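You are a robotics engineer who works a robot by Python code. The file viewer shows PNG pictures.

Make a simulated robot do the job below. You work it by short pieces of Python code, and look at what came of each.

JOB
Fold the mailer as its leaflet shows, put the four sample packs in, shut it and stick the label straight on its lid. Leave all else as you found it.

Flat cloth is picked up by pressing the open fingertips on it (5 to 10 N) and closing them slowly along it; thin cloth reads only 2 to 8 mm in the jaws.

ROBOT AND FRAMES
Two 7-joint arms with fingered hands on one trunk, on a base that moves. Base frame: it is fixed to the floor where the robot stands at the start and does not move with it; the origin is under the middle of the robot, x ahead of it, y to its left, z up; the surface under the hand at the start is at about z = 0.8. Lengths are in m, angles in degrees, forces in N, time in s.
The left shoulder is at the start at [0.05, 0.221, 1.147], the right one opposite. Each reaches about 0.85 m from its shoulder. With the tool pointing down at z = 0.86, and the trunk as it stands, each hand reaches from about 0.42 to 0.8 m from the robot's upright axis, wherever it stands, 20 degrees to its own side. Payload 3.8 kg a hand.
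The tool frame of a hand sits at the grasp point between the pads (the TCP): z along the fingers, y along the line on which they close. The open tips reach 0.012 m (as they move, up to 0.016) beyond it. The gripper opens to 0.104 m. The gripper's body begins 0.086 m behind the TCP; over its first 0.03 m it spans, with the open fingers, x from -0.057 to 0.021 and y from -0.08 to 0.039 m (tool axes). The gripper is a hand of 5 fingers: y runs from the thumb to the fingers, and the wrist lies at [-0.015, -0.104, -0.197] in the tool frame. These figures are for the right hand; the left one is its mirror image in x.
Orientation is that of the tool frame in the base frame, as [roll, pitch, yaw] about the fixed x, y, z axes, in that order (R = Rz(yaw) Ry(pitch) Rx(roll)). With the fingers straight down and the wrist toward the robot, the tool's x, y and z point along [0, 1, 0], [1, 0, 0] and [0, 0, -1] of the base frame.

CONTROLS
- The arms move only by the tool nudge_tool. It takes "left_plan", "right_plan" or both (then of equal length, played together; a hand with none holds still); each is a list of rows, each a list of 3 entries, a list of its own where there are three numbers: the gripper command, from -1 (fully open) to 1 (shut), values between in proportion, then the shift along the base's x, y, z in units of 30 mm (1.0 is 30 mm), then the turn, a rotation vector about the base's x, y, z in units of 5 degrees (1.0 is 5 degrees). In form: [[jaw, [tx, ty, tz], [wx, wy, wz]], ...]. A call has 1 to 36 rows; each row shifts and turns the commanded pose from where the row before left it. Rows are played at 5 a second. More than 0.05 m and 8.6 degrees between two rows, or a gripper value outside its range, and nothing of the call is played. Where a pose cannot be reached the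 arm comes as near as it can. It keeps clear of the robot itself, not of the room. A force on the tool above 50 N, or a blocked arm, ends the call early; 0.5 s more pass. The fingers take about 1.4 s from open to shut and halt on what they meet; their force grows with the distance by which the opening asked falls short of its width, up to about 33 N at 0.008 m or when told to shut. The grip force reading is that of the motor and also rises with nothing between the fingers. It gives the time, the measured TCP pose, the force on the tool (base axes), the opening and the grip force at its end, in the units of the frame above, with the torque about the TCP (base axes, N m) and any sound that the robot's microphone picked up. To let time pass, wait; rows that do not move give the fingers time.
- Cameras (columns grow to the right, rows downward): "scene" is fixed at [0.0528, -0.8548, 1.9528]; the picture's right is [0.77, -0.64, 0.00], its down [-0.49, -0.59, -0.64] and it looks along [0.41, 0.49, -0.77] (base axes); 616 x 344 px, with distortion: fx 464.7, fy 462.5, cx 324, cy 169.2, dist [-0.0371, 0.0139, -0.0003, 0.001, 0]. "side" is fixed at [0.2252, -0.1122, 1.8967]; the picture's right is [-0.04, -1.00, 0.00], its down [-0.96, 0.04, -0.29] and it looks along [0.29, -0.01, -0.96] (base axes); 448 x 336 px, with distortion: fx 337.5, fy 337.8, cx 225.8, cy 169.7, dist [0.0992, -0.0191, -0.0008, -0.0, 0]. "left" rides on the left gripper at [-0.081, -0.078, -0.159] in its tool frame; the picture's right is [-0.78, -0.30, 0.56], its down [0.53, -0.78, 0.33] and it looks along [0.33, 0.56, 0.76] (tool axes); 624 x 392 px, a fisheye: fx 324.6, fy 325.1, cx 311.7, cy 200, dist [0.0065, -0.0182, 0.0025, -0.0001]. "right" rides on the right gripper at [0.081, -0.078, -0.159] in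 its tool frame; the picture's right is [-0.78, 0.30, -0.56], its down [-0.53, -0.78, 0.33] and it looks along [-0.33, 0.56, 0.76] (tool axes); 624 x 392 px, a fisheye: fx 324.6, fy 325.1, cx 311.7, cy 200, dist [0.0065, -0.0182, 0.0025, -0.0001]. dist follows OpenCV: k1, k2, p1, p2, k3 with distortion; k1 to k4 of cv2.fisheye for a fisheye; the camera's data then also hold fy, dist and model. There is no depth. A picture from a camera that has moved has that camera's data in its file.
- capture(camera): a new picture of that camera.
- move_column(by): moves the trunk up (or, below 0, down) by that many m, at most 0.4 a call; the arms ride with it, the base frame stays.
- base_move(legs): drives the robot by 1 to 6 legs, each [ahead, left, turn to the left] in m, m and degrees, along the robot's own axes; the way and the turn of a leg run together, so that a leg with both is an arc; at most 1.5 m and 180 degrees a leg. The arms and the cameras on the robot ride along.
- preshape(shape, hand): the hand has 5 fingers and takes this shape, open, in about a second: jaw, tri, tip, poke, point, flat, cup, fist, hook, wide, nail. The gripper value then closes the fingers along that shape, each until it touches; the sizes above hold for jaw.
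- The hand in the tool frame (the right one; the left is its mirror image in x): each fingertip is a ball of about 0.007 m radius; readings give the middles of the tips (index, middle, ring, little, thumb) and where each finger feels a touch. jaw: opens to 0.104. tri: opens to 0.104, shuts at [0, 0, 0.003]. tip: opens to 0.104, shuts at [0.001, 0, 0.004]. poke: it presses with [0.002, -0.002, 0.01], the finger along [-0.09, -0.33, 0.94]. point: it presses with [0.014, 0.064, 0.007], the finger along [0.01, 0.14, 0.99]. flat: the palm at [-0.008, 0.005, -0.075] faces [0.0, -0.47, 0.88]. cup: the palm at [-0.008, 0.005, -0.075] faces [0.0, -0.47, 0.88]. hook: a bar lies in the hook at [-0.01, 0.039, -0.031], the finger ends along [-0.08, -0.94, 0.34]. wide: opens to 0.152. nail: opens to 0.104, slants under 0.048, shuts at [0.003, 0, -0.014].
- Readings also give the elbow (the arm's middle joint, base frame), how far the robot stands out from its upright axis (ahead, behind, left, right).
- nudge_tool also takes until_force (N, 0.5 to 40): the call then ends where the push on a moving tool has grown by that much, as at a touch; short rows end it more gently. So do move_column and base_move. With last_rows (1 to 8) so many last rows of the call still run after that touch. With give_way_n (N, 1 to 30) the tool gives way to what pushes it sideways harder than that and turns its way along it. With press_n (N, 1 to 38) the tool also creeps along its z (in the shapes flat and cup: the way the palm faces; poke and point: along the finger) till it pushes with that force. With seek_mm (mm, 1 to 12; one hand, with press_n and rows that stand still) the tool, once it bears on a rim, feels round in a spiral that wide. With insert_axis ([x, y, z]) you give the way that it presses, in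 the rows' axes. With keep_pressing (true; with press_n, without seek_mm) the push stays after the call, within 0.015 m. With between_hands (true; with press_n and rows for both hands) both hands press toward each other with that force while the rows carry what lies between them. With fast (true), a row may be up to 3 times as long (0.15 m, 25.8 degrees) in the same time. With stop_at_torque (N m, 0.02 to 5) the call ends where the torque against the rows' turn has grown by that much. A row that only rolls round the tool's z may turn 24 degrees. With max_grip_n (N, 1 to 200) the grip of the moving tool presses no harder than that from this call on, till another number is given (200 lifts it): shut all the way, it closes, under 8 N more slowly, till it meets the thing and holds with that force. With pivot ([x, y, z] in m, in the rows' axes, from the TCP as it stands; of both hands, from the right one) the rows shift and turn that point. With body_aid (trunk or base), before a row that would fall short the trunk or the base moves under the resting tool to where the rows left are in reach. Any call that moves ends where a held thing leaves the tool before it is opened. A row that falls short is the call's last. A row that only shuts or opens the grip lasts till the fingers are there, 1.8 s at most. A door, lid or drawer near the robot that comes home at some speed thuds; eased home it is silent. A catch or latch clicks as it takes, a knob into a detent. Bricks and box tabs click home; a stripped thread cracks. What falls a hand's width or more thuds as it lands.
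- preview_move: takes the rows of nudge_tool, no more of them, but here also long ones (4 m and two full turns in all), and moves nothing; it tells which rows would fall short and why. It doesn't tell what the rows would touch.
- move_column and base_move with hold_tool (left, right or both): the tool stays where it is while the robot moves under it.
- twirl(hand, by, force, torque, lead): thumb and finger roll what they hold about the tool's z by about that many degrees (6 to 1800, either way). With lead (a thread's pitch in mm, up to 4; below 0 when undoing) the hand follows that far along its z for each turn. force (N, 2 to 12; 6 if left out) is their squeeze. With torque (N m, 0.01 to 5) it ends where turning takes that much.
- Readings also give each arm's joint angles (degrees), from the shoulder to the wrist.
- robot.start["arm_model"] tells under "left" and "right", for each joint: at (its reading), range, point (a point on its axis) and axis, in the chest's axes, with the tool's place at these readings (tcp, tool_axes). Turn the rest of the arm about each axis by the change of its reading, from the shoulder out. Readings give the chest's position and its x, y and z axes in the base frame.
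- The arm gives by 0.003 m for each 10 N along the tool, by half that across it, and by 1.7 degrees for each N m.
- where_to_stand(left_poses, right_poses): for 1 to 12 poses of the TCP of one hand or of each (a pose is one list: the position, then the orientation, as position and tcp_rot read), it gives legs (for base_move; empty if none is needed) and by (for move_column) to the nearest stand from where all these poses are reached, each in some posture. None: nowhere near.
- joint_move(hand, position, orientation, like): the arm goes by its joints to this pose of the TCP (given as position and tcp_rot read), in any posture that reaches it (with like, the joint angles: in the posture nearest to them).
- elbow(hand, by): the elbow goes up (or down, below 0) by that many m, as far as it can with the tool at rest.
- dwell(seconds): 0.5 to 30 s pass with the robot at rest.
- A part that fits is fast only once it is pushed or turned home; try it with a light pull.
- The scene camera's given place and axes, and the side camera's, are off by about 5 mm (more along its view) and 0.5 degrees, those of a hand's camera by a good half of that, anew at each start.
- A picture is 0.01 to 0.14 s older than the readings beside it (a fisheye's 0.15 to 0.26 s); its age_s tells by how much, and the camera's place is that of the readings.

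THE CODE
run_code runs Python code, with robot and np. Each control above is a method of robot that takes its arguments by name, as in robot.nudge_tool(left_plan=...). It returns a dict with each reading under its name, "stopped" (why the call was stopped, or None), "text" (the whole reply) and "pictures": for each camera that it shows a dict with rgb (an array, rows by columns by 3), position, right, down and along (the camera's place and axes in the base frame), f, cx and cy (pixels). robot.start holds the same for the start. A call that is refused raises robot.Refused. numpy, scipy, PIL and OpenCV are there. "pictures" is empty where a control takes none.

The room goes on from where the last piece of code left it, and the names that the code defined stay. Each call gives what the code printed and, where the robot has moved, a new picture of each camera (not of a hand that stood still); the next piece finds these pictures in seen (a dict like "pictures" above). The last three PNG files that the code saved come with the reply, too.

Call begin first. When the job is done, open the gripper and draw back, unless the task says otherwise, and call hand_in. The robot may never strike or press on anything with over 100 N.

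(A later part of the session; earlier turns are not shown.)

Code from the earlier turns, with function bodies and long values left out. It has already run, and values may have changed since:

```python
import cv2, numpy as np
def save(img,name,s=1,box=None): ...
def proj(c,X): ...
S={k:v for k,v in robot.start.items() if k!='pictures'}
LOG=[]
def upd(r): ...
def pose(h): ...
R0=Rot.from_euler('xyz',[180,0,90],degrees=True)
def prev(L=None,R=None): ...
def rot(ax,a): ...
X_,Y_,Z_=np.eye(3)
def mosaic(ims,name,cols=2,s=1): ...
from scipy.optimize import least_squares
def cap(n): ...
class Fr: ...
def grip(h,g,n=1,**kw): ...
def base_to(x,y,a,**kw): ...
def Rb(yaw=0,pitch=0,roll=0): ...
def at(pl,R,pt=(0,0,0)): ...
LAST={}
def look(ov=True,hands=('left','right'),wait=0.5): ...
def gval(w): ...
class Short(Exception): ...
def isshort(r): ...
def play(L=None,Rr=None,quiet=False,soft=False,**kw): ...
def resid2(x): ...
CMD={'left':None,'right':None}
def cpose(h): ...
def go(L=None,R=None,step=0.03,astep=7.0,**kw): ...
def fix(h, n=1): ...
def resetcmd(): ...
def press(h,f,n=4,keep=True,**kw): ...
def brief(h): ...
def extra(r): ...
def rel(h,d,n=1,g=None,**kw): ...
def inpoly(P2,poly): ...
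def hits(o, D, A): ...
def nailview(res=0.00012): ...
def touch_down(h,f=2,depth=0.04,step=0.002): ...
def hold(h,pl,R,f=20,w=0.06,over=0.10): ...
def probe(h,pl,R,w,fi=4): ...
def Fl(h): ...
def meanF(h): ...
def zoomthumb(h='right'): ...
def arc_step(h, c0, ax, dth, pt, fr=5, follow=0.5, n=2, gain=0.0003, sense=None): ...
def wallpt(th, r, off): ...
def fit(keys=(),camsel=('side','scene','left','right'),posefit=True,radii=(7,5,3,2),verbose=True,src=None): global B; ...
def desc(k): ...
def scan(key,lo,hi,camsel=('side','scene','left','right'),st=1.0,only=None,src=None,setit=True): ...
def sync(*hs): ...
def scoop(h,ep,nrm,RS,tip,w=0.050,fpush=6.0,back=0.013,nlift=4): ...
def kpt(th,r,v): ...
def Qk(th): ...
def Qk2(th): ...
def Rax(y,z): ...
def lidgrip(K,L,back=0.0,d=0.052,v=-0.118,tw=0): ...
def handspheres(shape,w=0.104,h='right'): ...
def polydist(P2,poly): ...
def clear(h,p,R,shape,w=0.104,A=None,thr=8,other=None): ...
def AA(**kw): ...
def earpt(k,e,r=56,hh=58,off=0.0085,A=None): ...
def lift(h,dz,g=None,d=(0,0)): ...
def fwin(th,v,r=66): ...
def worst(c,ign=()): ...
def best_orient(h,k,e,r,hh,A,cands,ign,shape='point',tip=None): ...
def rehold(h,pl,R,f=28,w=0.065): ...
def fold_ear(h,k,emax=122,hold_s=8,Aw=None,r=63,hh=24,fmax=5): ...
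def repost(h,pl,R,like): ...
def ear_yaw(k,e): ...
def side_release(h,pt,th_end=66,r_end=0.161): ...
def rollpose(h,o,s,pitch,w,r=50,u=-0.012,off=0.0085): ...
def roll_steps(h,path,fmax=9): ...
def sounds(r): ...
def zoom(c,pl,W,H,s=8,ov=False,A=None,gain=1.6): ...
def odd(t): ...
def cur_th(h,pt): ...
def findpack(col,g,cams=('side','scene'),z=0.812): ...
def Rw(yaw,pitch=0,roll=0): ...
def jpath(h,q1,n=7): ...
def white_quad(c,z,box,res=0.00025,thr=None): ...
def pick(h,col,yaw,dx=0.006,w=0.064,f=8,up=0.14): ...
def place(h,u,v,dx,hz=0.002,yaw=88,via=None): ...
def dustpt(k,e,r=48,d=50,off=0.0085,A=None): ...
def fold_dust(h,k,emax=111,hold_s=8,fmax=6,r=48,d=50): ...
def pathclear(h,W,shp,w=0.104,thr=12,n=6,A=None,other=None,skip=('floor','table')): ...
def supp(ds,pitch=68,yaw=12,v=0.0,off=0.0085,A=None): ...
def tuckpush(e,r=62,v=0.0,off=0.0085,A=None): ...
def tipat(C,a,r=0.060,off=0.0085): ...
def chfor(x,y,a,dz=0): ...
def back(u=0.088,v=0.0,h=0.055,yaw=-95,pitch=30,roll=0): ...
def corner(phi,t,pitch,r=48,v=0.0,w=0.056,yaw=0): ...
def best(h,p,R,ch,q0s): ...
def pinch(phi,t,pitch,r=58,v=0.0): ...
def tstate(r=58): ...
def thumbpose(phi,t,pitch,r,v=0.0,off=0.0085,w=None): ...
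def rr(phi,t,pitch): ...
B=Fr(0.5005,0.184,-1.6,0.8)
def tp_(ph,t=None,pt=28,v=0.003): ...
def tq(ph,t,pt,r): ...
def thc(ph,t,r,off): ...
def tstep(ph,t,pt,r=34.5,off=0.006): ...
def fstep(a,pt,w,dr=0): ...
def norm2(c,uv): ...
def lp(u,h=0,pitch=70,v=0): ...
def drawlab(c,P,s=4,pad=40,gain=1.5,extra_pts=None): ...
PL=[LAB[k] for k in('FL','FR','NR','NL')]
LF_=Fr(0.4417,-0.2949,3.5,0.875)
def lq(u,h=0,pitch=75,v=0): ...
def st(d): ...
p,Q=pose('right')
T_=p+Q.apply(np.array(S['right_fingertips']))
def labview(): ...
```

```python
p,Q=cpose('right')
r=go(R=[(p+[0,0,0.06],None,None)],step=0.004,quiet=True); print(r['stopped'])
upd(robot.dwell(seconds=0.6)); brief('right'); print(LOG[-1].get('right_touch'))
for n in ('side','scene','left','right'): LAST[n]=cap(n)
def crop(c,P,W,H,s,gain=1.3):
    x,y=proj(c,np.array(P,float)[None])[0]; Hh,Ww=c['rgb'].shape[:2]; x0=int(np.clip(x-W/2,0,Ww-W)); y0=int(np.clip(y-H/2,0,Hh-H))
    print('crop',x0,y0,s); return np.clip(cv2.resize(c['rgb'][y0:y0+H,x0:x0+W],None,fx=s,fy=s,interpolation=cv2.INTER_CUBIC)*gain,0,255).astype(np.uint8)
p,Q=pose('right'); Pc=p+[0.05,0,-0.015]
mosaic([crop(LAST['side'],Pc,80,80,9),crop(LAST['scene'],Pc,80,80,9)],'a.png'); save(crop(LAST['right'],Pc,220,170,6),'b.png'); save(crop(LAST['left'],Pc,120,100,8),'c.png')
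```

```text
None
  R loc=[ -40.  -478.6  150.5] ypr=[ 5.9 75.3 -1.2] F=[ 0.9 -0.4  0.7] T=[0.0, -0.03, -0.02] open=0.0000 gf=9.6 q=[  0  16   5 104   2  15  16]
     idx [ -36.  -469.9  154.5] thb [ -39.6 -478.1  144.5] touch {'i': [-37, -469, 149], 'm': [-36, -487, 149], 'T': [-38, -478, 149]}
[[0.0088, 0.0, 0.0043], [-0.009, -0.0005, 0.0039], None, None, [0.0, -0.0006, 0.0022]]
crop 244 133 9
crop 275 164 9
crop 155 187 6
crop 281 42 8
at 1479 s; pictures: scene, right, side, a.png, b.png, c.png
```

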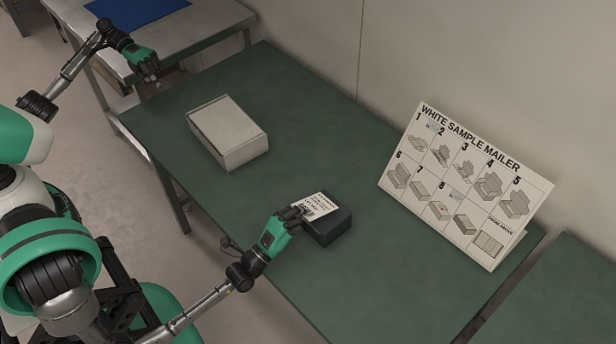

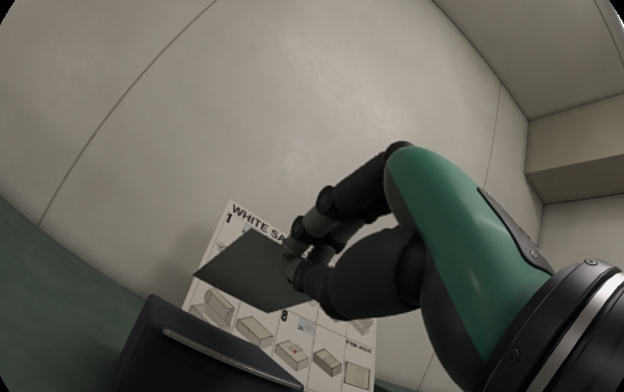

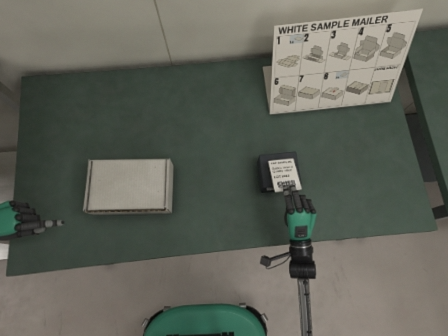

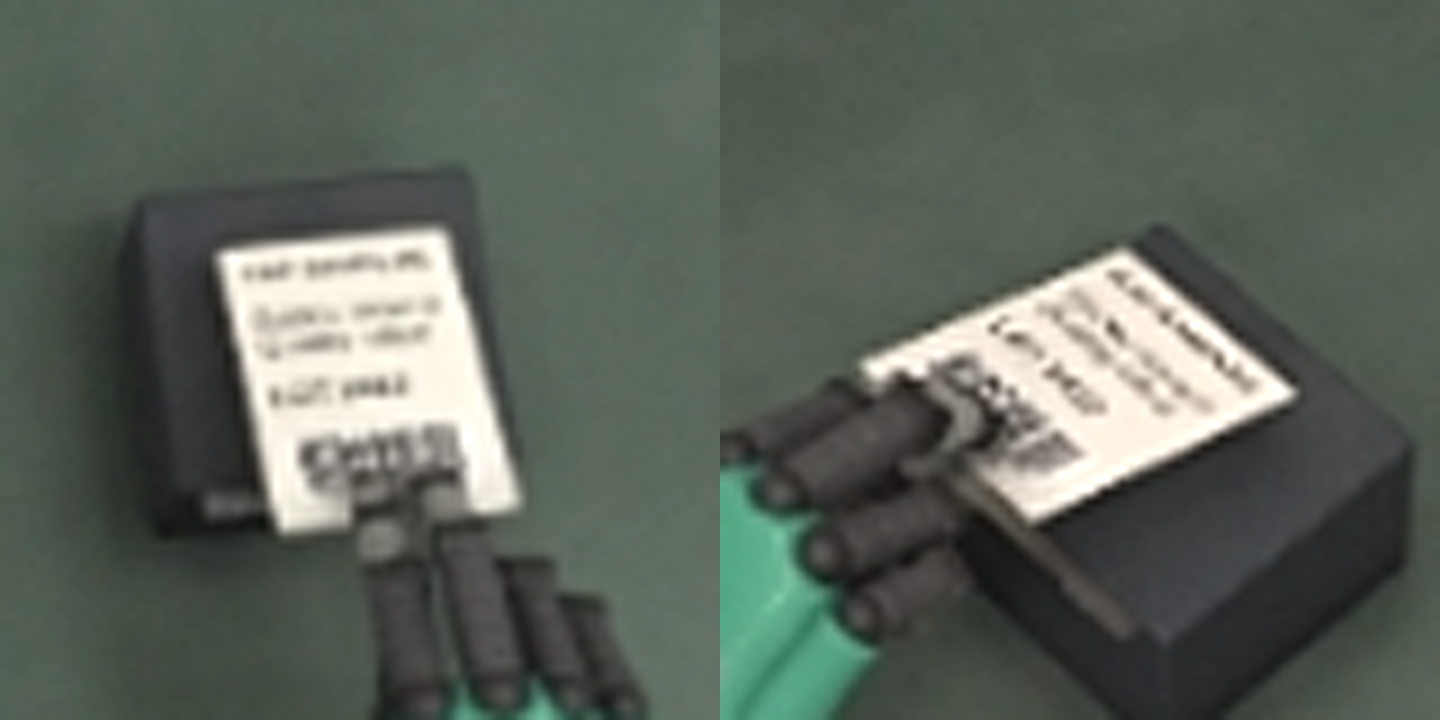

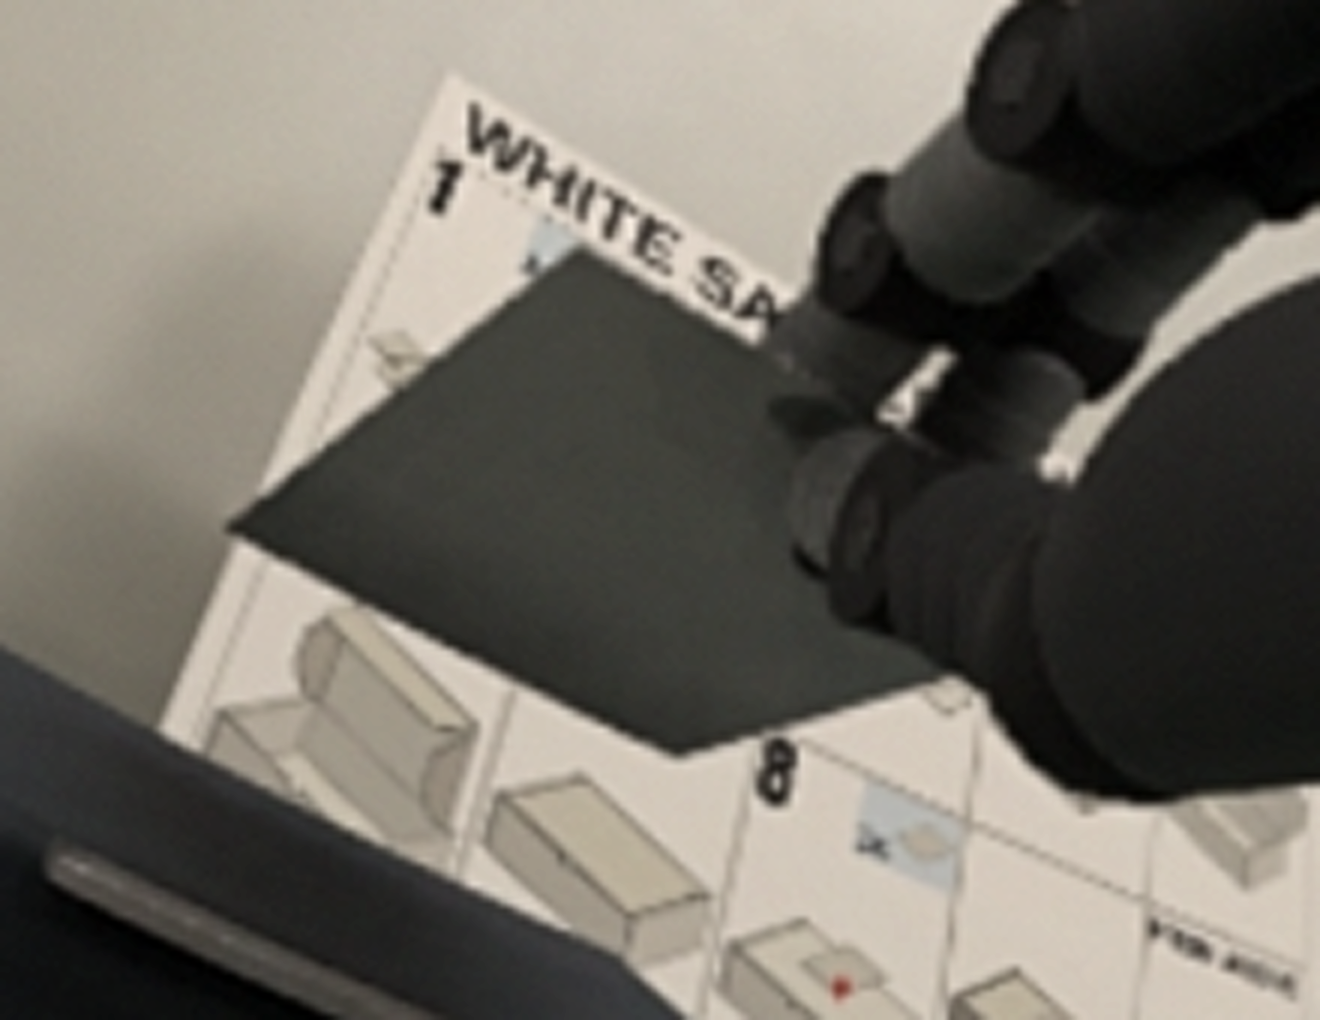

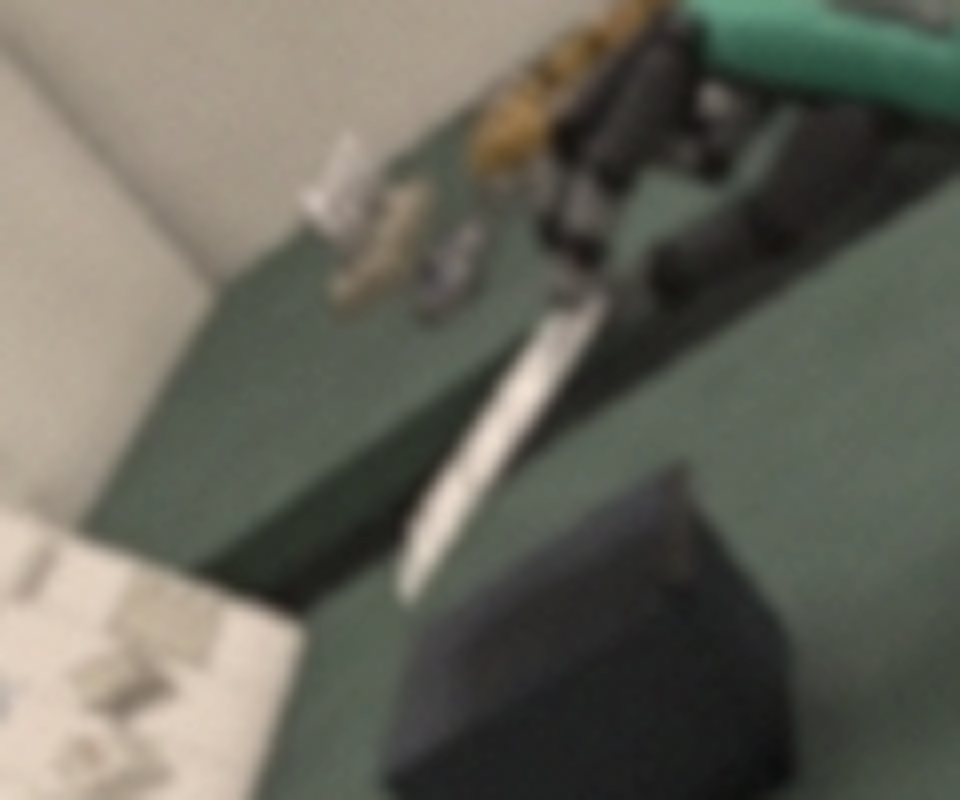

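```python
LW,LL=0.076,0.114
def labcorn(o,Rl): return o+Rl.apply(np.array([[LL/2,LW/2,0],[LL/2,-LW/2,0],[-LL/2,-LW/2,0],[-LL/2,LW/2,0]]))
def Ryp(y,p,r): return rot(Z_,y)*rot(Y_,p)*rot(X_,r)
obs=[('right',(155,187,6),{3:(583,245),0:(226,528),1:(682,757)}),('side',(244,133,9),{0:(215,250),1:(445,228),3:(277,535),2:(523,512)}),('scene',(275,164,9),{0:(405,247),1:(578,392),3:(140,365),2:(310,522)})]
def res(x):
    C=labcorn(x[:3],Ryp(*x[3:])); r=[]
    for n,(x0,y0,s),d in obs:
        for i,q in d.items(): r+=list(proj(LAST[n],C[i][None])[0]-(np.array(q)/s+[x0,y0]-0.5))
    return np.array(r)
so=least_squares(res,[0.495,-0.29,0.93,3.5,18,0]); print(np.round(so.x,4),np.round(so.fun,1))
p,Q=pose('right'); HO=Q.inv().apply(so.x[:3]-p); HR=Q.inv()*Ryp(*so.x[3:])
print('in tool',np.round(HO*1000,1),np.round(HR.as_matrix(),3)); print('pinch in label',np.round(HR.inv().apply([0,0,0.003]-HO)*1000,1))
grip('right',1,1,max_grip_n=6,quiet=True)
p,Q=cpose('right'); go(R=[(p+[0,0,0.025],None,None)],step=0.008,quiet=True)
base_to(-0.08,0.27,-12)
CMD['left']=None; CMD['right']=None
upd(robot.dwell(seconds=0.5)); brief('right'); brief('left')
```

```text
[ 0.4959 -0.293   0.9288  3.3037 20.5714 -1.0504] [-0.4 -0.3 -0.1 -0.3 -0.4 -0.4  1.   0.4  0.3  0.2  0.8 -0.3  0.1 -0.5  0.3  1.   0.1  0.8  0.   0.8  0.5  0.7]
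in tool [-2.3 -8.7 52.6] [[ 0.004  1.     0.014]
 [-0.102 -0.014  0.995]
 [ 0.995 -0.005  0.102]]
pinch in label [-50.2   2.4   3.6]
base [-0.0459, 0.2607, -12.2]
  R loc=[ -31.1 -331.6  174.8] ypr=[-6.1 75.3 -1.2] F=[-0.3  0.8  0. ] T=[-0.03, -0.01, -0.01] open=0.0000 gf=6.1 q=[  0  18   6 108   3  11  17]
     idx [ -23.9 -322.7  178.9] thb [ -30.6 -331.2  168.8] touch {'i': [-27, -323, 173], 'm': [-29, -341, 174], 'T': [-29, -332, 173]}
  L loc=[  7.3 315.2 209.4] ypr=[-87.1  29.6   0.2] F=[ 0.7 -0.6  0.3] T=[0.01, 0.0, 0.0] open=0.0961 gf=0.1 q=[ 40  51  -1  74 113 -98 -70]
     idx [ -4.4 261.3 239.9] thb [ -9.2 301.1 247.7] touch {}
at 1484 s; pictures: scene, right, left, side
```

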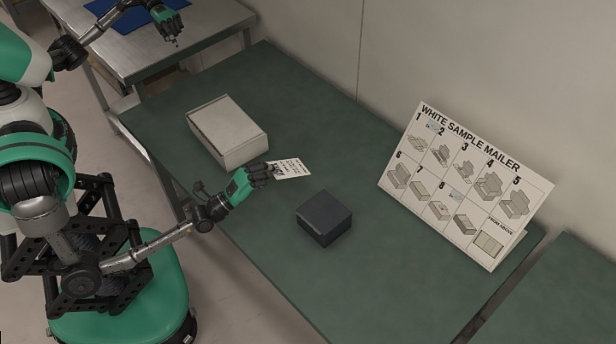

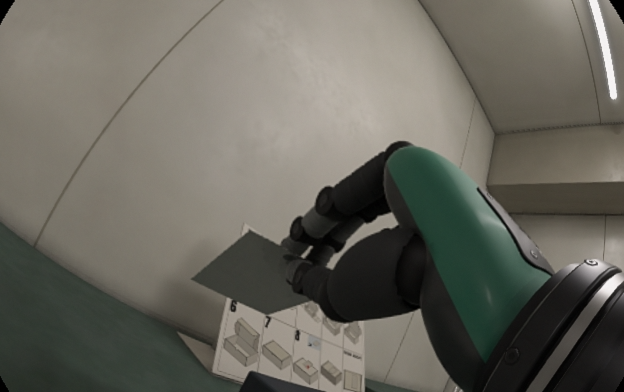

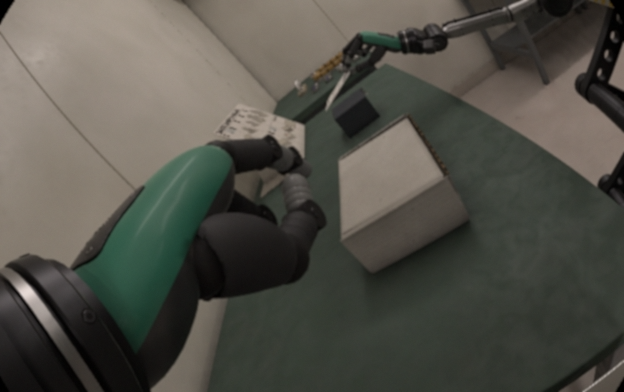

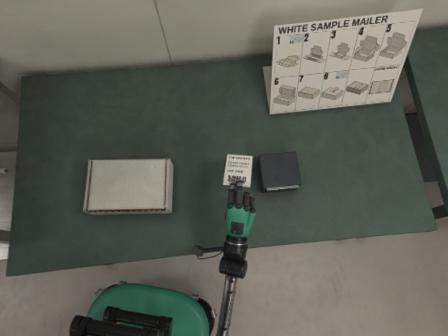

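```python
def avgcap(n,k=4):
    cs=[cap(n) for i in range(k)]; c=dict(cs[-1]); c['rgb']=np.mean([x['rgb'].astype(np.float32) for x in cs],0); return c
def orthoB(c,h,u0=-0.105,u1=0.10,v0=-0.145,v1=0.145,res=0.0004,F=None):
    F=F or B; us=np.arange(u1,u0,-res); vs=np.arange(v1,v0,-res); VV,UU=np.meshgrid(vs,us)
    uv=proj(c,F.w(np.c_[UU.ravel(),VV.ravel(),np.full(UU.size,h)])).astype(np.float32)
    return cv2.remap(c['rgb'].astype(np.float32),uv[:,0].reshape(UU.shape),uv[:,1].reshape(UU.shape),cv2.INTER_CUBIC),us,vs
def line(c,A,Bp,N,mode,span=0.006,n=40,ch=0):
    # edge along A->Bp (world), search along N; mode 'fall','rise','dark'
    t=np.linspace(0,1,n); s=np.arange(-span,span,0.0001); P=A+t[:,None]*(Bp-A); X=P[:,None]+s[None,:,None]*N
    uv=proj(c,X.reshape(-1,3)).astype(np.float32).reshape(n,len(s),2)
    g=cv2.GaussianBlur(c['rgb'][...,ch].astype(np.float32),(0,0),0.6); g=cv2.resize(g,None,fx=4,fy=4,interpolation=cv2.INTER_CUBIC)
    pr=cv2.remap(g,(uv[...,0]+0.5)*4-0.5,(uv[...,1]+0.5)*4-0.5,cv2.INTER_CUBIC); pr=cv2.GaussianBlur(pr,(0,0),sigmaX=5,sigmaY=0.01)
    d=-pr if mode=='dark' else np.gradient(pr,axis=1)*(1 if mode=='rise' else -1)
    o=s[np.argmax(d[:,3:-3],1)+3]; L=np.linalg.norm(Bp-A); x=(t-0.5)*L
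    so=least_squares(lambda a:(a[0]+a[1]*x-o)*1000,[np.median(o),0],loss='cauchy',f_scale=0.4)
    return so.x[0],np.degrees(so.x[1]),np.median(np.abs(so.fun))
def lidlines(c,h=0.0795,which=None):
    U=B.R.apply([1,0,0]); V=B.R.apply([0,1,0]); out={}
    for nm,a,b,N,mode,sg,base in[('back',(0.079,-0.1),(0.079,0.1),U,'fall',-1,79),('gapL',(-0.065,0.114),(0.065,0.114),V,'dark',1,114),('gapR',(-0.065,-0.114),(0.065,-0.114),V,'dark',1,-114),('left',(-0.065,0.127),(0.065,0.127),V,'fall',1,127),('front',(-0.08,-0.1),(-0.08,0.1),U,'rise',-1,-80)]:
        if which and nm not in which: continue
        o,a_,m=line(c,B.w([*a,h]),B.w([*b,h]),N,mode); out[nm]=(round(base+o*1000,1),round(sg*a_,2),round(m,2))
    return out
SC={n:avgcap(n) for n in('side','scene','left')}
for n in SC: print(n,lidlines(SC[n]))
ims=[np.clip(orthoB(SC[n],0.0795)[0]*1.4,0,255).astype(np.uint8) for n in('side','scene')]
mosaic(ims,'a.png')
```

```text
side {'back': (np.float64(77.9), np.float64(-0.25), np.float64(0.06)), 'gapL': (np.float64(112.8), np.float64(0.6), np.float64(0.06)), 'gapR': (np.float64(-116.2), np.float64(0.74), np.float64(0.13)), 'left': (np.float64(123.2), np.float64(-0.09), np.float64(0.43)), 'front': (np.float64(-78.9), np.float64(0.2), np.float64(0.38))}
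scene {'back': (np.float64(77.6), np.float64(0.49), np.float64(0.65)), 'gapL': (np.float64(112.6), np.float64(1.51), np.float64(0.16)), 'gapR': (np.float64(-115.8), np.float64(0.72), np.float64(0.2)), 'left': (np.float64(123.9), np.float64(0.01), np.float64(0.42)), 'front': (np.float64(-79.7), np.float64(0.44), np.float64(0.4))}
left {'back': (np.float64(77.0), np.float64(0.3), np.float64(0.46)), 'gapL': (np.float64(119.6), np.float64(-0.01), np.float64(0.0)), 'gapR': (np.float64(-117.0), np.float64(-3.45), np.float64(0.47)), 'left': (np.float64(122.7), np.float64(0.06), np.float64(0.38)), 'front': (np.float64(-80.2), np.float64(0.24), np.float64(0.2))}
at 1484 s; pictures: a.png
```

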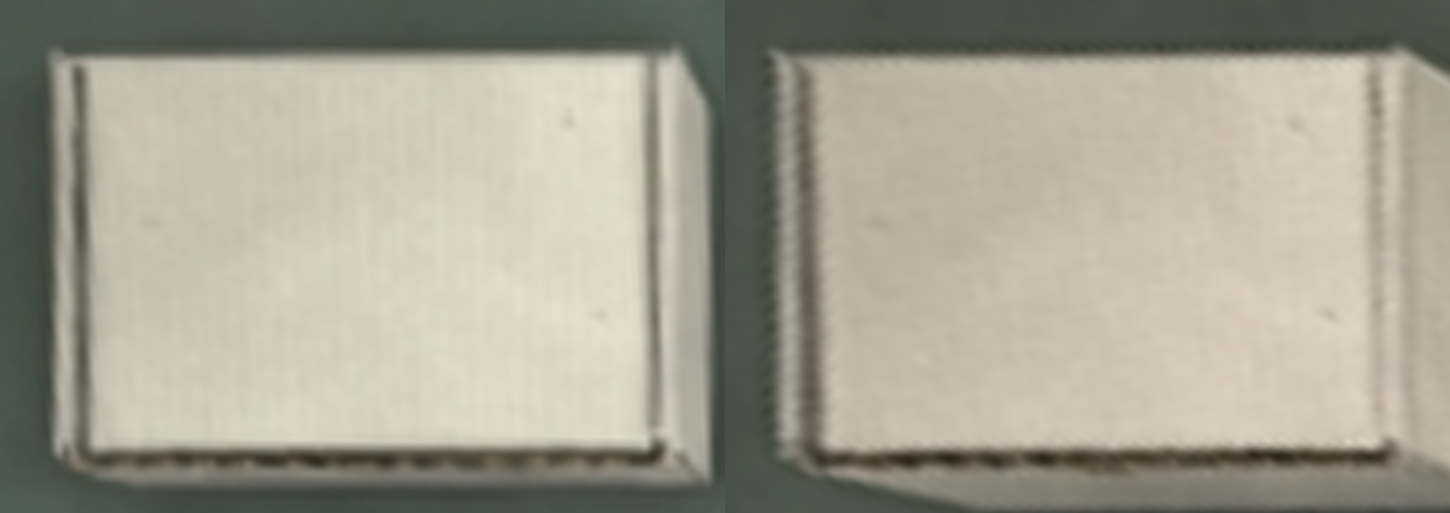

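```python
o=B.w([-0.0007,-0.0017,0]); B=Fr(o[0],o[1],-1.35,0.8); print(B.o)
print({n:lidlines(SC[n],which=['back','front','gapL','gapR']) for n in ('side',)})
def labpose(tilt,hf,du=0,dv=0,yaw=0):
    # hand pose that puts the label's far edge at (56,-20.7,hf) with the given tilt, as it now sits in the hand
    Rl=B.R*Ryp(yaw,tilt,0); far=B.w([0.056+du,-0.0207+dv,hf]); o=far-Rl.apply([LL/2,0,0]); Q=Rl*HR.inv(); return o-Q.apply(HO),Q
pH,QH=labpose(21,0.10); print(np.round(B.l(pH)*1000),np.round((B.R.inv()*QH*R0.inv()).as_euler('ZYX',degrees=True),1))
def lfing(u,v,h,yaw=-70,pitch=8):
    Q=Rb(yaw,pitch); return at([u,v,h],Q,[-0.0125,0.063,0.0]),Q
WR=[(pH+[0,-0.1,0.035],QH,None),(pH+[0,0,0.03],QH,None),(pH,QH,None)]
WL=[(*lfing(0.06,0.12,0.19,-75,20),None),(*lfing(0.06,0.04,0.16),None),(*lfing(0.049,-0.0207,0.087),None)]
x=prev(L=WL,R=WR)
if 'would fall short' not in x['text']:
    go(R=WR,step=0.015,astep=3); go(L=WL[:2],step=0.02); fix('right'); look(ov=False)
```

```text
[0.4998 0.1823 0.8   ]
{'side': {'back': (np.float64(78.6), np.float64(-0.49), np.float64(0.06)), 'gapL': (np.float64(114.5), np.float64(0.33), np.float64(0.08)), 'gapR': (np.float64(-114.5), np.float64(0.49), np.float64(0.14)), 'front': (np.float64(-78.2), np.float64(-0.04), np.float64(0.41))}}
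[-46. -18. 143.] [ -3.  -74.9   2.6]
every row is in reach
left fingertips at the last pose, as now bent (base frame): [[0.546, 0.162, 0.886], [0.545, 0.242, 0.933], [0.558, 0.251, 0.938], [0.569, 0.255, 0.942], [0.532, 0.195, 0.908]]
right fingertips at the last pose, as now bent (base frame): [[0.459, 0.175, 0.946], [0.459, 0.156, 0.947], [0.389, 0.142, 0.955], [0.383, 0.131, 0.954], [0.454, 0.165, 0.936]]
  R loc=[-45.3 -17.  145.1] ypr=[-4.  74.9  3.5] F=[-0.2  0.6  0.8] T=[0.01, -0.03, -0.01] open=0.0000 gf=6.4 q=[  6  13 -42 109  73  36 -73]
     idx [-39.2  -7.4 149.3] thb [-44.1 -15.8 137.2] touch {'i': [-42, -8, 144], 'm': [-43, -26, 145], 'T': [-42, -15, 143]}
  L loc=[ 51.8 103.7 148.9] ypr=[-69.9   8.2  -0.2] F=[0.2 1.  0.9] T=[-0.03, -0.03, 0.01] open=0.0961 gf=0.0 q=[ 53  35 -29  89  74 -76 -32]
     idx [ 59.1  41.8 158. ] thb [ 44.9  73.1 179.8] touch {}
  R loc=[-45.7 -18.2 141.5] ypr=[-3.8 74.9  3.5] F=[-0.2 -0.1  0.3] T=[0.0, 0.0, 0.01] open=0.0000 gf=5.7 q=[  6  13 -42 108  73  36 -72]
     idx [-41.1  -9.7 144.2] thb [-45.5 -18.1 134.4] touch {'i': [-43, -9, 140], 'm': [-43, -27, 141], 'T': [-43, -18, 140]}
at 1495 s; pictures: scene, right, left, side, a.png, b.png, c.png
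```

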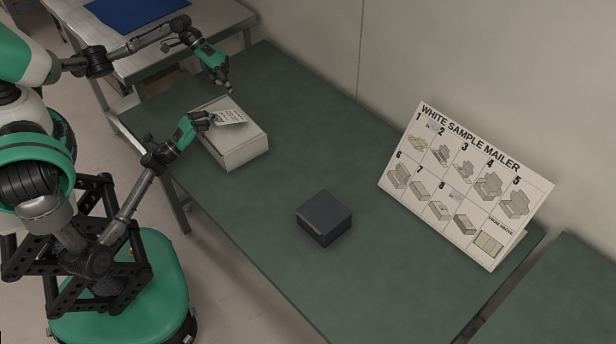

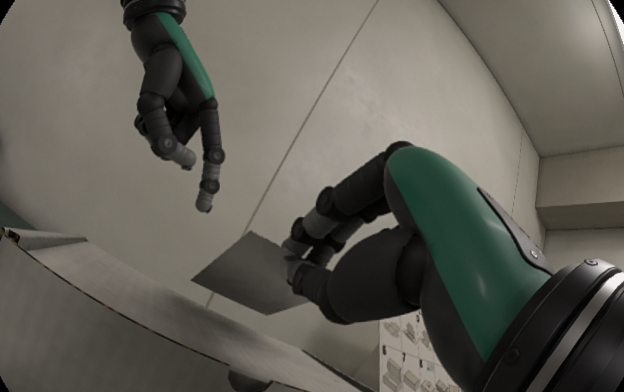

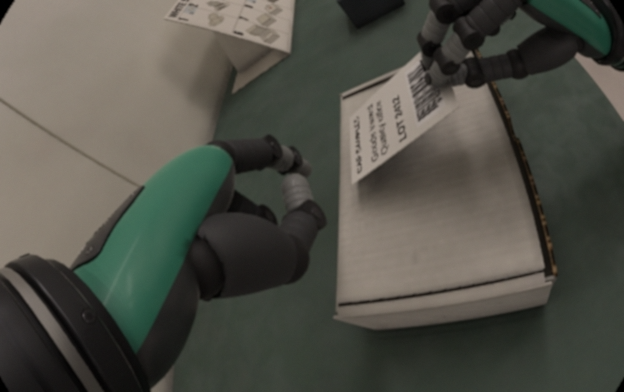

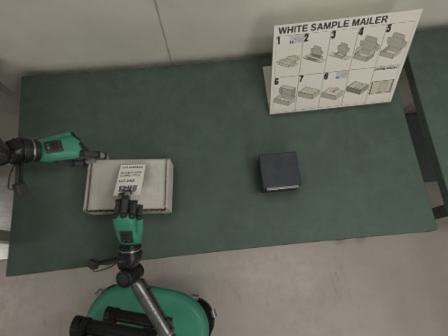

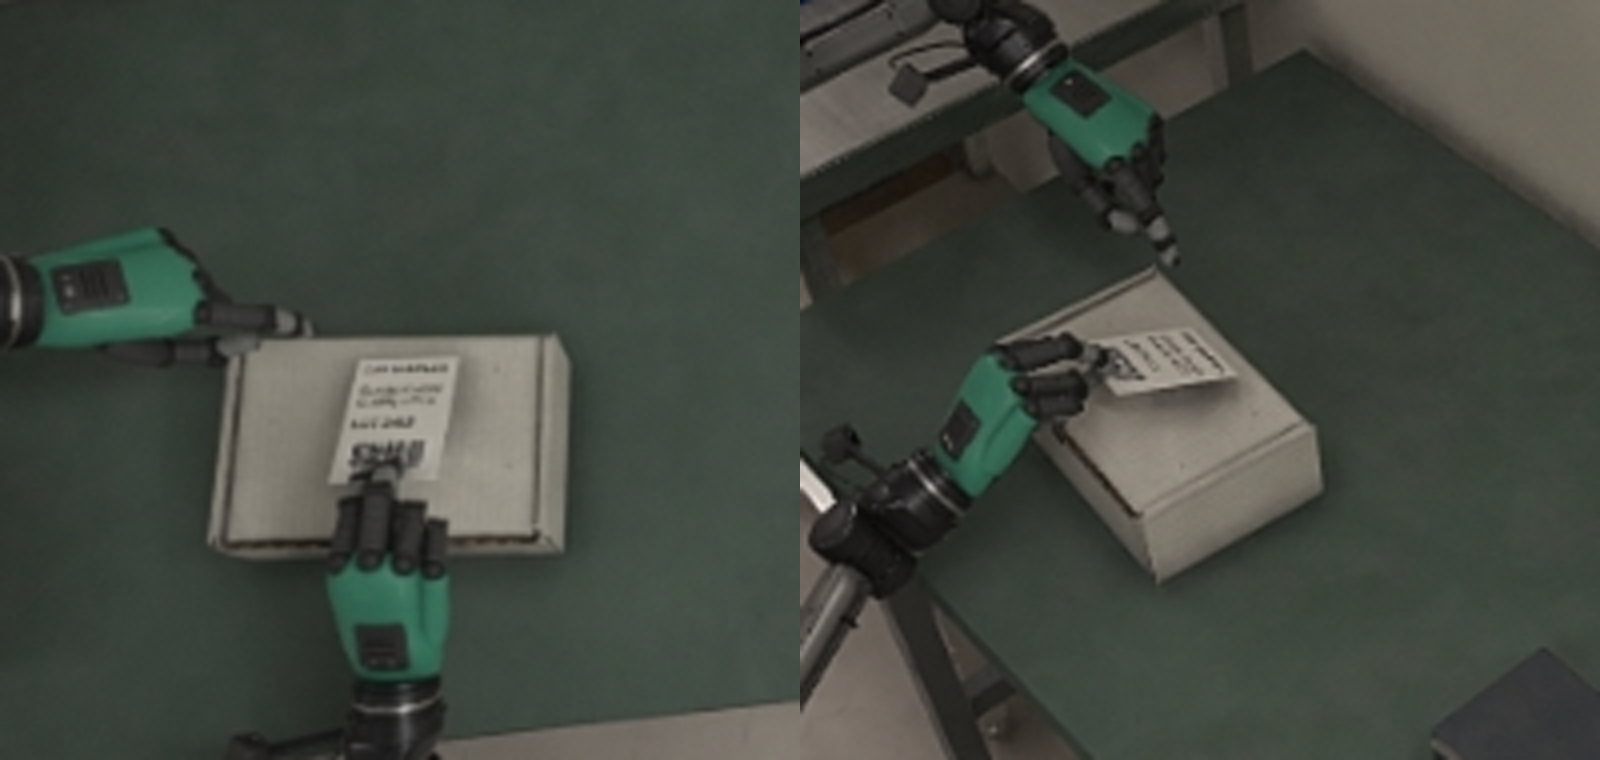

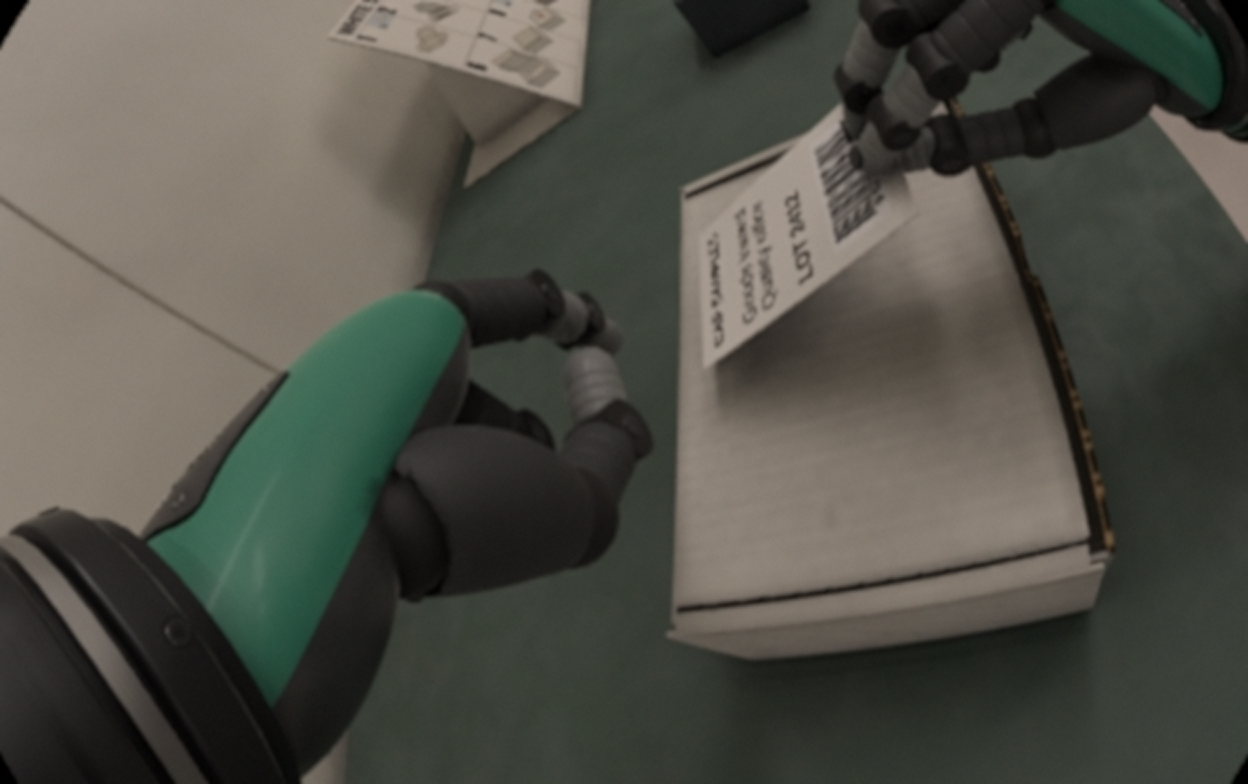

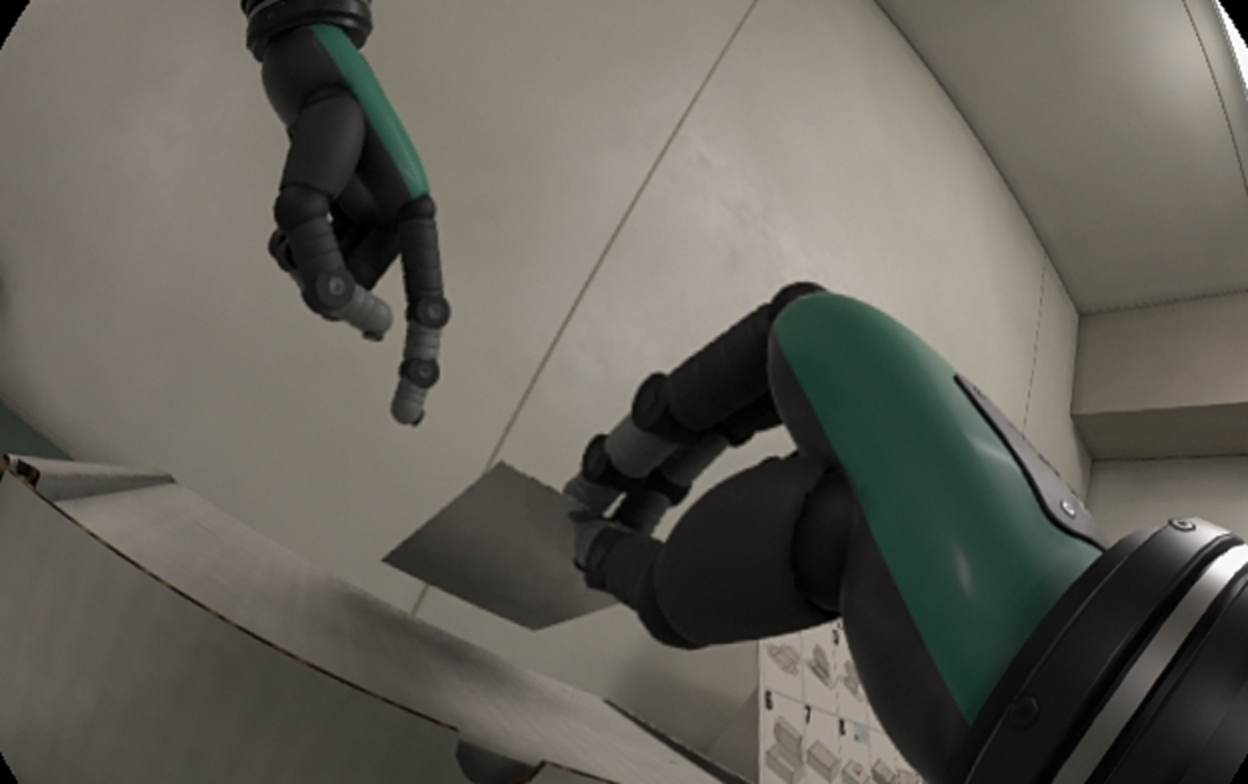

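```python
def edgepts(c,A,Bp,cen,t0=0.1,t1=0.9,n=24,rad=3.0,sign=None):
    t=np.linspace(t0,t1,n); P=A+t[:,None]*(Bp-A); uv=proj(c,P); tt=proj(c,P+(Bp-A)*0.01)-uv; tt/=np.linalg.norm(tt,axis=1,keepdims=True); N=np.c_[tt[:,1],-tt[:,0]]
    N*=np.sign(((uv-proj(c,cen[None]))*N).sum(1))[:,None]
    g=cv2.GaussianBlur(c['rgb'].astype(np.float32).mean(2),(0,0),0.6); g=cv2.resize(g,None,fx=4,fy=4,interpolation=cv2.INTER_CUBIC)
    s=np.arange(-rad,rad+0.01,0.05); U=((uv[:,None]+s[None,:,None]*N[:,None]+0.5)*4-0.5).astype(np.float32)
    pr=cv2.GaussianBlur(cv2.remap(g,U[...,0],U[...,1],cv2.INTER_CUBIC),(0,0),sigmaX=4,sigmaY=0.01); d=np.gradient(pr,axis=1)/0.05*sign
    j=np.argmax(d,1); ok=(j>1)&(j<len(s)-2)&(d.max(1)>2.0)
    return t[ok],(uv+s[j][:,None]*N)[ok],N[ok]
def fitlab(cams,x0,edges,rads=(4,2.5,1.5),fixed=None):
    x=np.array(x0,float)
    def C_(x): return labcorn(B.w(x[:3]/1000),B.R*Ryp(*x[3:]))
    for rad in rads:
        C=C_(x); M=[]
        for n,c in cams.items():
            for (i,t0,t1) in edges[n]:
                t,uv,N=edgepts(c,C[i],C[(i+1)%4],C.mean(0),t0,t1,rad=rad*(1 if n in('left','right') else 0.5),sign=1 if n=='right' else -1)
                if len(t)>3: M.append((n,i,t,uv,N))
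        def res(y,parts=False):
            C=C_(y); r=[((proj(cams[n],C[i]+t[:,None]*(C[(i+1)%4]-C[i]))-uv)*N).sum(1) for n,i,t,uv,N in M]
            if parts: return r
            pri=(y-x0)*0.02
            if fixed:
                for k,v in fixed.items(): pri[k]=(y[k]-v)*10
            return np.r_[np.concatenate(r),pri]
        x=least_squares(res,x,loss='cauchy',f_scale=0.8).x
    print('label u,v,h,yaw,tilt,roll',np.round(x,2),'far',np.round(B.l(C_(x)[:2])*1000,1).tolist())
    print('  ',[(m[0],m[1],len(r),round(float(np.median(r)),1),round(float(np.polyfit(m[2],r,1)[0]),1)) for m,r in zip(M,res(x,True))])
    return x,C_(x)
def lab_now():
    p,Q=pose('right'); e=(B.R.inv()*Q*HR).as_euler('ZYX',degrees=True); return np.r_[B.l(p+Q.apply(HO))*1000,e]
CC={n:avgcap(n,2) for n in('side','scene','left','right')}
print('left lid',lidlines(CC['left'],which=['back','gapL','left','front']))
EDG={'side':[(0,.1,.9),(1,.1,.9),(3,.1,.9)],'scene':[(0,.1,.9),(1,.1,.9),(3,.3,.9)],'left':[(0,.1,.9),(1,.1,.8),(3,.2,.9)],'right':[(0,.1,.9),(1,.1,.5),(3,.1,.9),(2,.75,.95)]}
x0=lab_now(); print(np.round(x0,1))
xl,CL=fitlab(CC,x0,EDG)
fitlab({k:CC[k] for k in('side','scene')},xl,EDG); fitlab({k:CC[k] for k in('left','right')},xl,EDG)
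mosaic([drawlab(CC['side'],CL,9,14,1.3),drawlab(CC['scene'],CL,9,14,1.3)],'a.png'); mosaic([drawlab(CC['left'],CL,4,20,1.4),drawlab(CC['right'],CL,4,20,1.4)],'b.png')
```

```text
left lid {'back': (np.float64(78.6), np.float64(-0.1), np.float64(0.09)), 'gapL': (np.float64(113.2), np.float64(-0.28), np.float64(0.04)), 'left': (np.float64(123.1), np.float64(-0.24), np.float64(0.08)), 'front': (np.float64(-78.5), np.float64(-0.08), np.float64(0.09))}
[  2.8 -20.7 119.5   0.1  21.1   0.2]
label u,v,h,yaw,tilt,roll [  3.87 -18.69 120.1   -0.48  23.18  -1.88] far [[56.1, 18.9, 96.5], [56.4, -57.1, 98.8]]
   [('side', 0, 24, 0.2, -0.2), ('side', 1, 24, 0.2, -0.2), ('side', 3, 24, -0.3, -0.2), ('scene', 0, 24, -0.0, 0.2), ('scene', 1, 24, 0.1, -0.5), ('scene', 3, 24, -0.3, -0.5), ('left', 0, 24, 0.5, -0.3), ('left', 1, 24, -0.6, 0.2), ('left', 3, 24, 0.4, -1.0), ('right', 0, 24, -0.1, -0.4), ('right', 1, 24, -0.2, -2.0), ('right', 3, 24, -0.4, -1.4), ('right', 2, 24, 0.3, 2.4)]
label u,v,h,yaw,tilt,roll [  2.03 -17.77 120.78  -0.68  21.51  -1.4 ] far [[55.2, 19.6, 99.0], [54.9, -56.4, 100.7]]
   [('side', 0, 24, 0.1, -0.4), ('side', 1, 24, 0.0, 0.1), ('side', 3, 24, -0.0, 0.1), ('scene', 0, 24, -0.1, 0.1), ('scene', 1, 24, -0.0, 0.1), ('scene', 3, 24, -0.0, -0.0)]
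label u,v,h,yaw,tilt,roll [  3.92 -18.84 120.11  -0.69  23.25  -2.12] far [[56.2, 18.5, 96.3], [56.4, -57.4, 98.9]]
   [('left', 0, 24, 0.5, -0.2), ('left', 1, 24, -0.6, -0.1), ('left', 3, 24, 0.3, -0.8), ('right', 0, 24, -0.1, -0.4), ('right', 1, 24, -0.0, -2.7), ('right', 3, 24, -0.7, -1.3), ('right', 2, 24, 0.2, 2.2)]
at 1495 s; pictures: a.png, b.png
```

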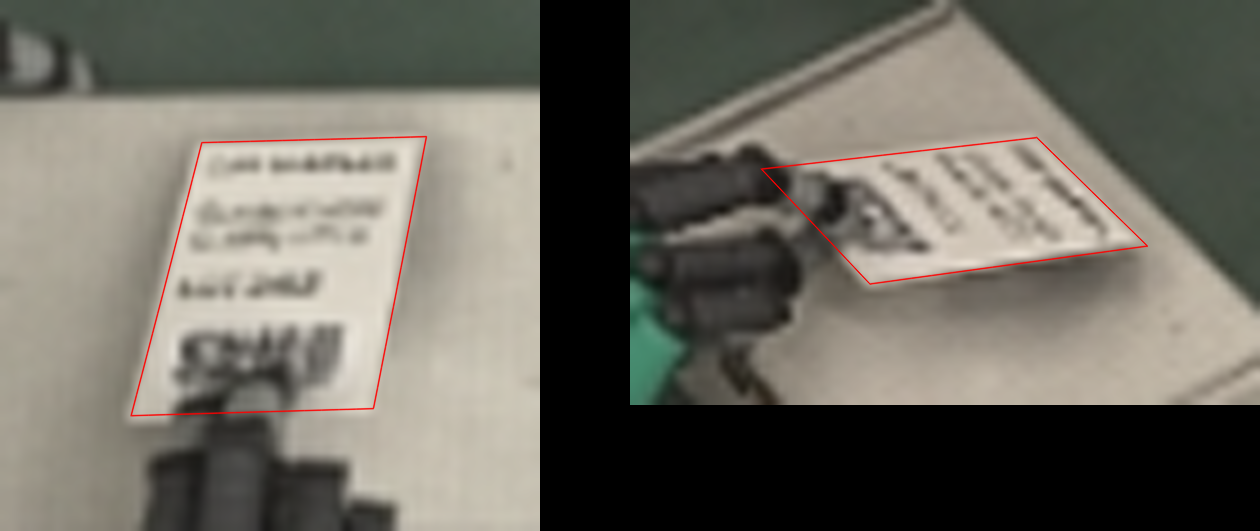

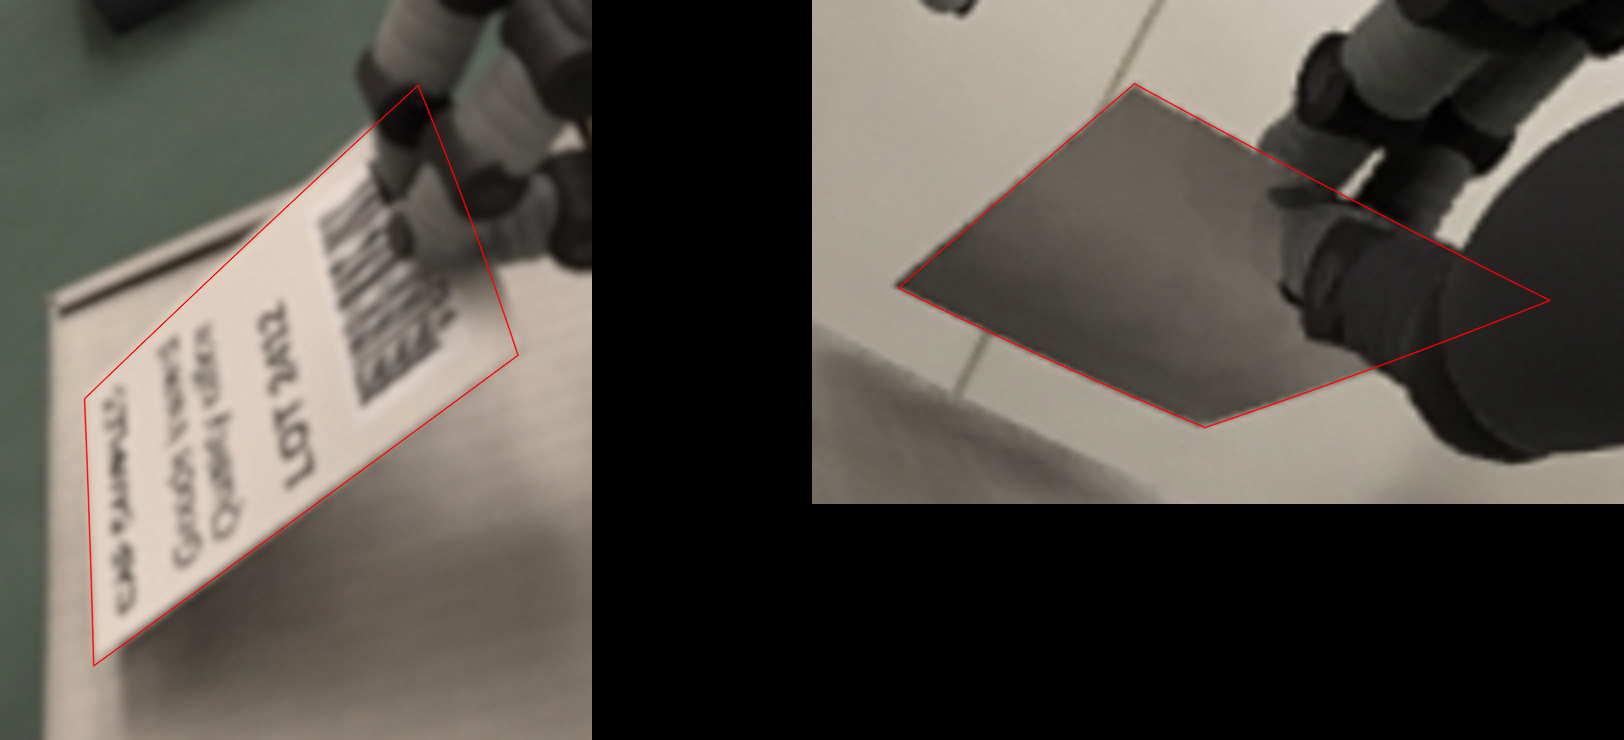

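```python
def sethold(x):
    global HO,HR
    p,Q=pose('right'); HO=Q.inv().apply(B.w(np.array(x[:3])/1000)-p); HR=Q.inv()*B.R*Ryp(*x[3:])
    print('pinch in label',np.round(HR.inv().apply([0,0,0.003]-HO)*1000,1))
sethold([3,-18,120.3,-0.55,22.5,-1.7])
pH,QH=labpose(22,0.084)
# move by the difference to the measured pose, keeping the present aim's offset
def goby(h,p1,Q1,n=4,**kw):
    pm,Qm=pose(h); pc,Qc=cpose(h); return go(**{h[0].upper():[(pc+(p1-pm),Q1*Qm.inv()*Qc,None,n)]},**kw)
goby('right',pH,QH,6); upd(robot.dwell(seconds=0.5))
CC={n:avgcap(n,2) for n in('side','scene','left','right')}
x0=lab_now(); print(np.round(x0,1))
xl,CL=fitlab(CC,x0,EDG)
fitlab({k:CC[k] for k in('side','scene')},xl,EDG); fitlab({k:CC[k] for k in('left','right')},xl,EDG)
mosaic([drawlab(CC['side'],CL,9,14,1.3),drawlab(CC['scene'],CL,9,14,1.3)],'a.png'); mosaic([drawlab(CC['left'],CL,4,20,1.4),drawlab(CC['right'],CL,4,20,1.4)],'b.png')
```

```text
pinch in label [-50.1  -0.8   1.5]
  R loc=[-46.7 -22.4 124.4] ypr=[-8.1 75.1  7.8] F=[ 0.1  0.2 -0.3] T=[0.01, -0.04, 0.0] open=0.0000 gf=5.8 q=[  6  15 -44 106  70  39 -66]
     idx [-42.1 -14.  127.3] thb [-46.4 -22.2 117.3] touch {'i': [-44, -13, 123], 'm': [-44, -32, 123], 'T': [-44, -22, 123]}
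[  2.  -21.8 103.2  -0.2  22.2  -0.5]
label u,v,h,yaw,tilt,roll [  4.26 -24.43 100.84  -0.74  22.95  -1.17] far [[56.9, 12.9, 77.9], [56.6, -63.1, 79.3]]
   [('side', 0, 24, -0.2, 0.5), ('side', 1, 24, 0.2, 0.0), ('side', 3, 24, -0.3, -0.0), ('scene', 0, 24, -0.1, 0.3), ('scene', 1, 24, 0.2, -0.3), ('scene', 3, 22, -0.4, -0.1), ('left', 0, 24, 0.6, -0.3), ('left', 1, 24, -0.7, -0.5), ('left', 3, 24, 0.1, -0.5), ('right', 0, 24, -0.0, -0.4), ('right', 1, 24, -0.3, -2.4), ('right', 3, 24, -0.6, -1.7), ('right', 2, 24, 0.2, 2.1)]
label u,v,h,yaw,tilt,roll [  3.26 -23.86 102.56  -1.22  22.18   0.01] far [[56.8, 13.0, 81.0], [55.2, -63.0, 81.0]]
   [('side', 0, 24, -0.1, 0.2), ('side', 1, 24, 0.0, 0.0), ('side', 3, 24, 0.0, 0.0), ('scene', 0, 24, 0.1, -0.1), ('scene', 1, 24, 0.0, -0.1), ('scene', 3, 24, -0.0, 0.0)]
label u,v,h,yaw,tilt,roll [  4.1  -24.74 100.89  -0.96  23.01  -1.45] far [[56.8, 12.4, 77.7], [56.3, -63.6, 79.5]]
   [('left', 0, 24, 0.4, -0.3), ('left', 1, 24, -0.8, -0.2), ('left', 3, 24, 0.3, -0.3), ('right', 0, 24, -0.1, -1.1), ('right', 1, 24, -0.1, -2.4), ('right', 3, 24, -0.9, -1.1), ('right', 2, 24, 0.2, 1.4)]
at 1497 s; pictures: scene, right, side, a.png, b.png
```

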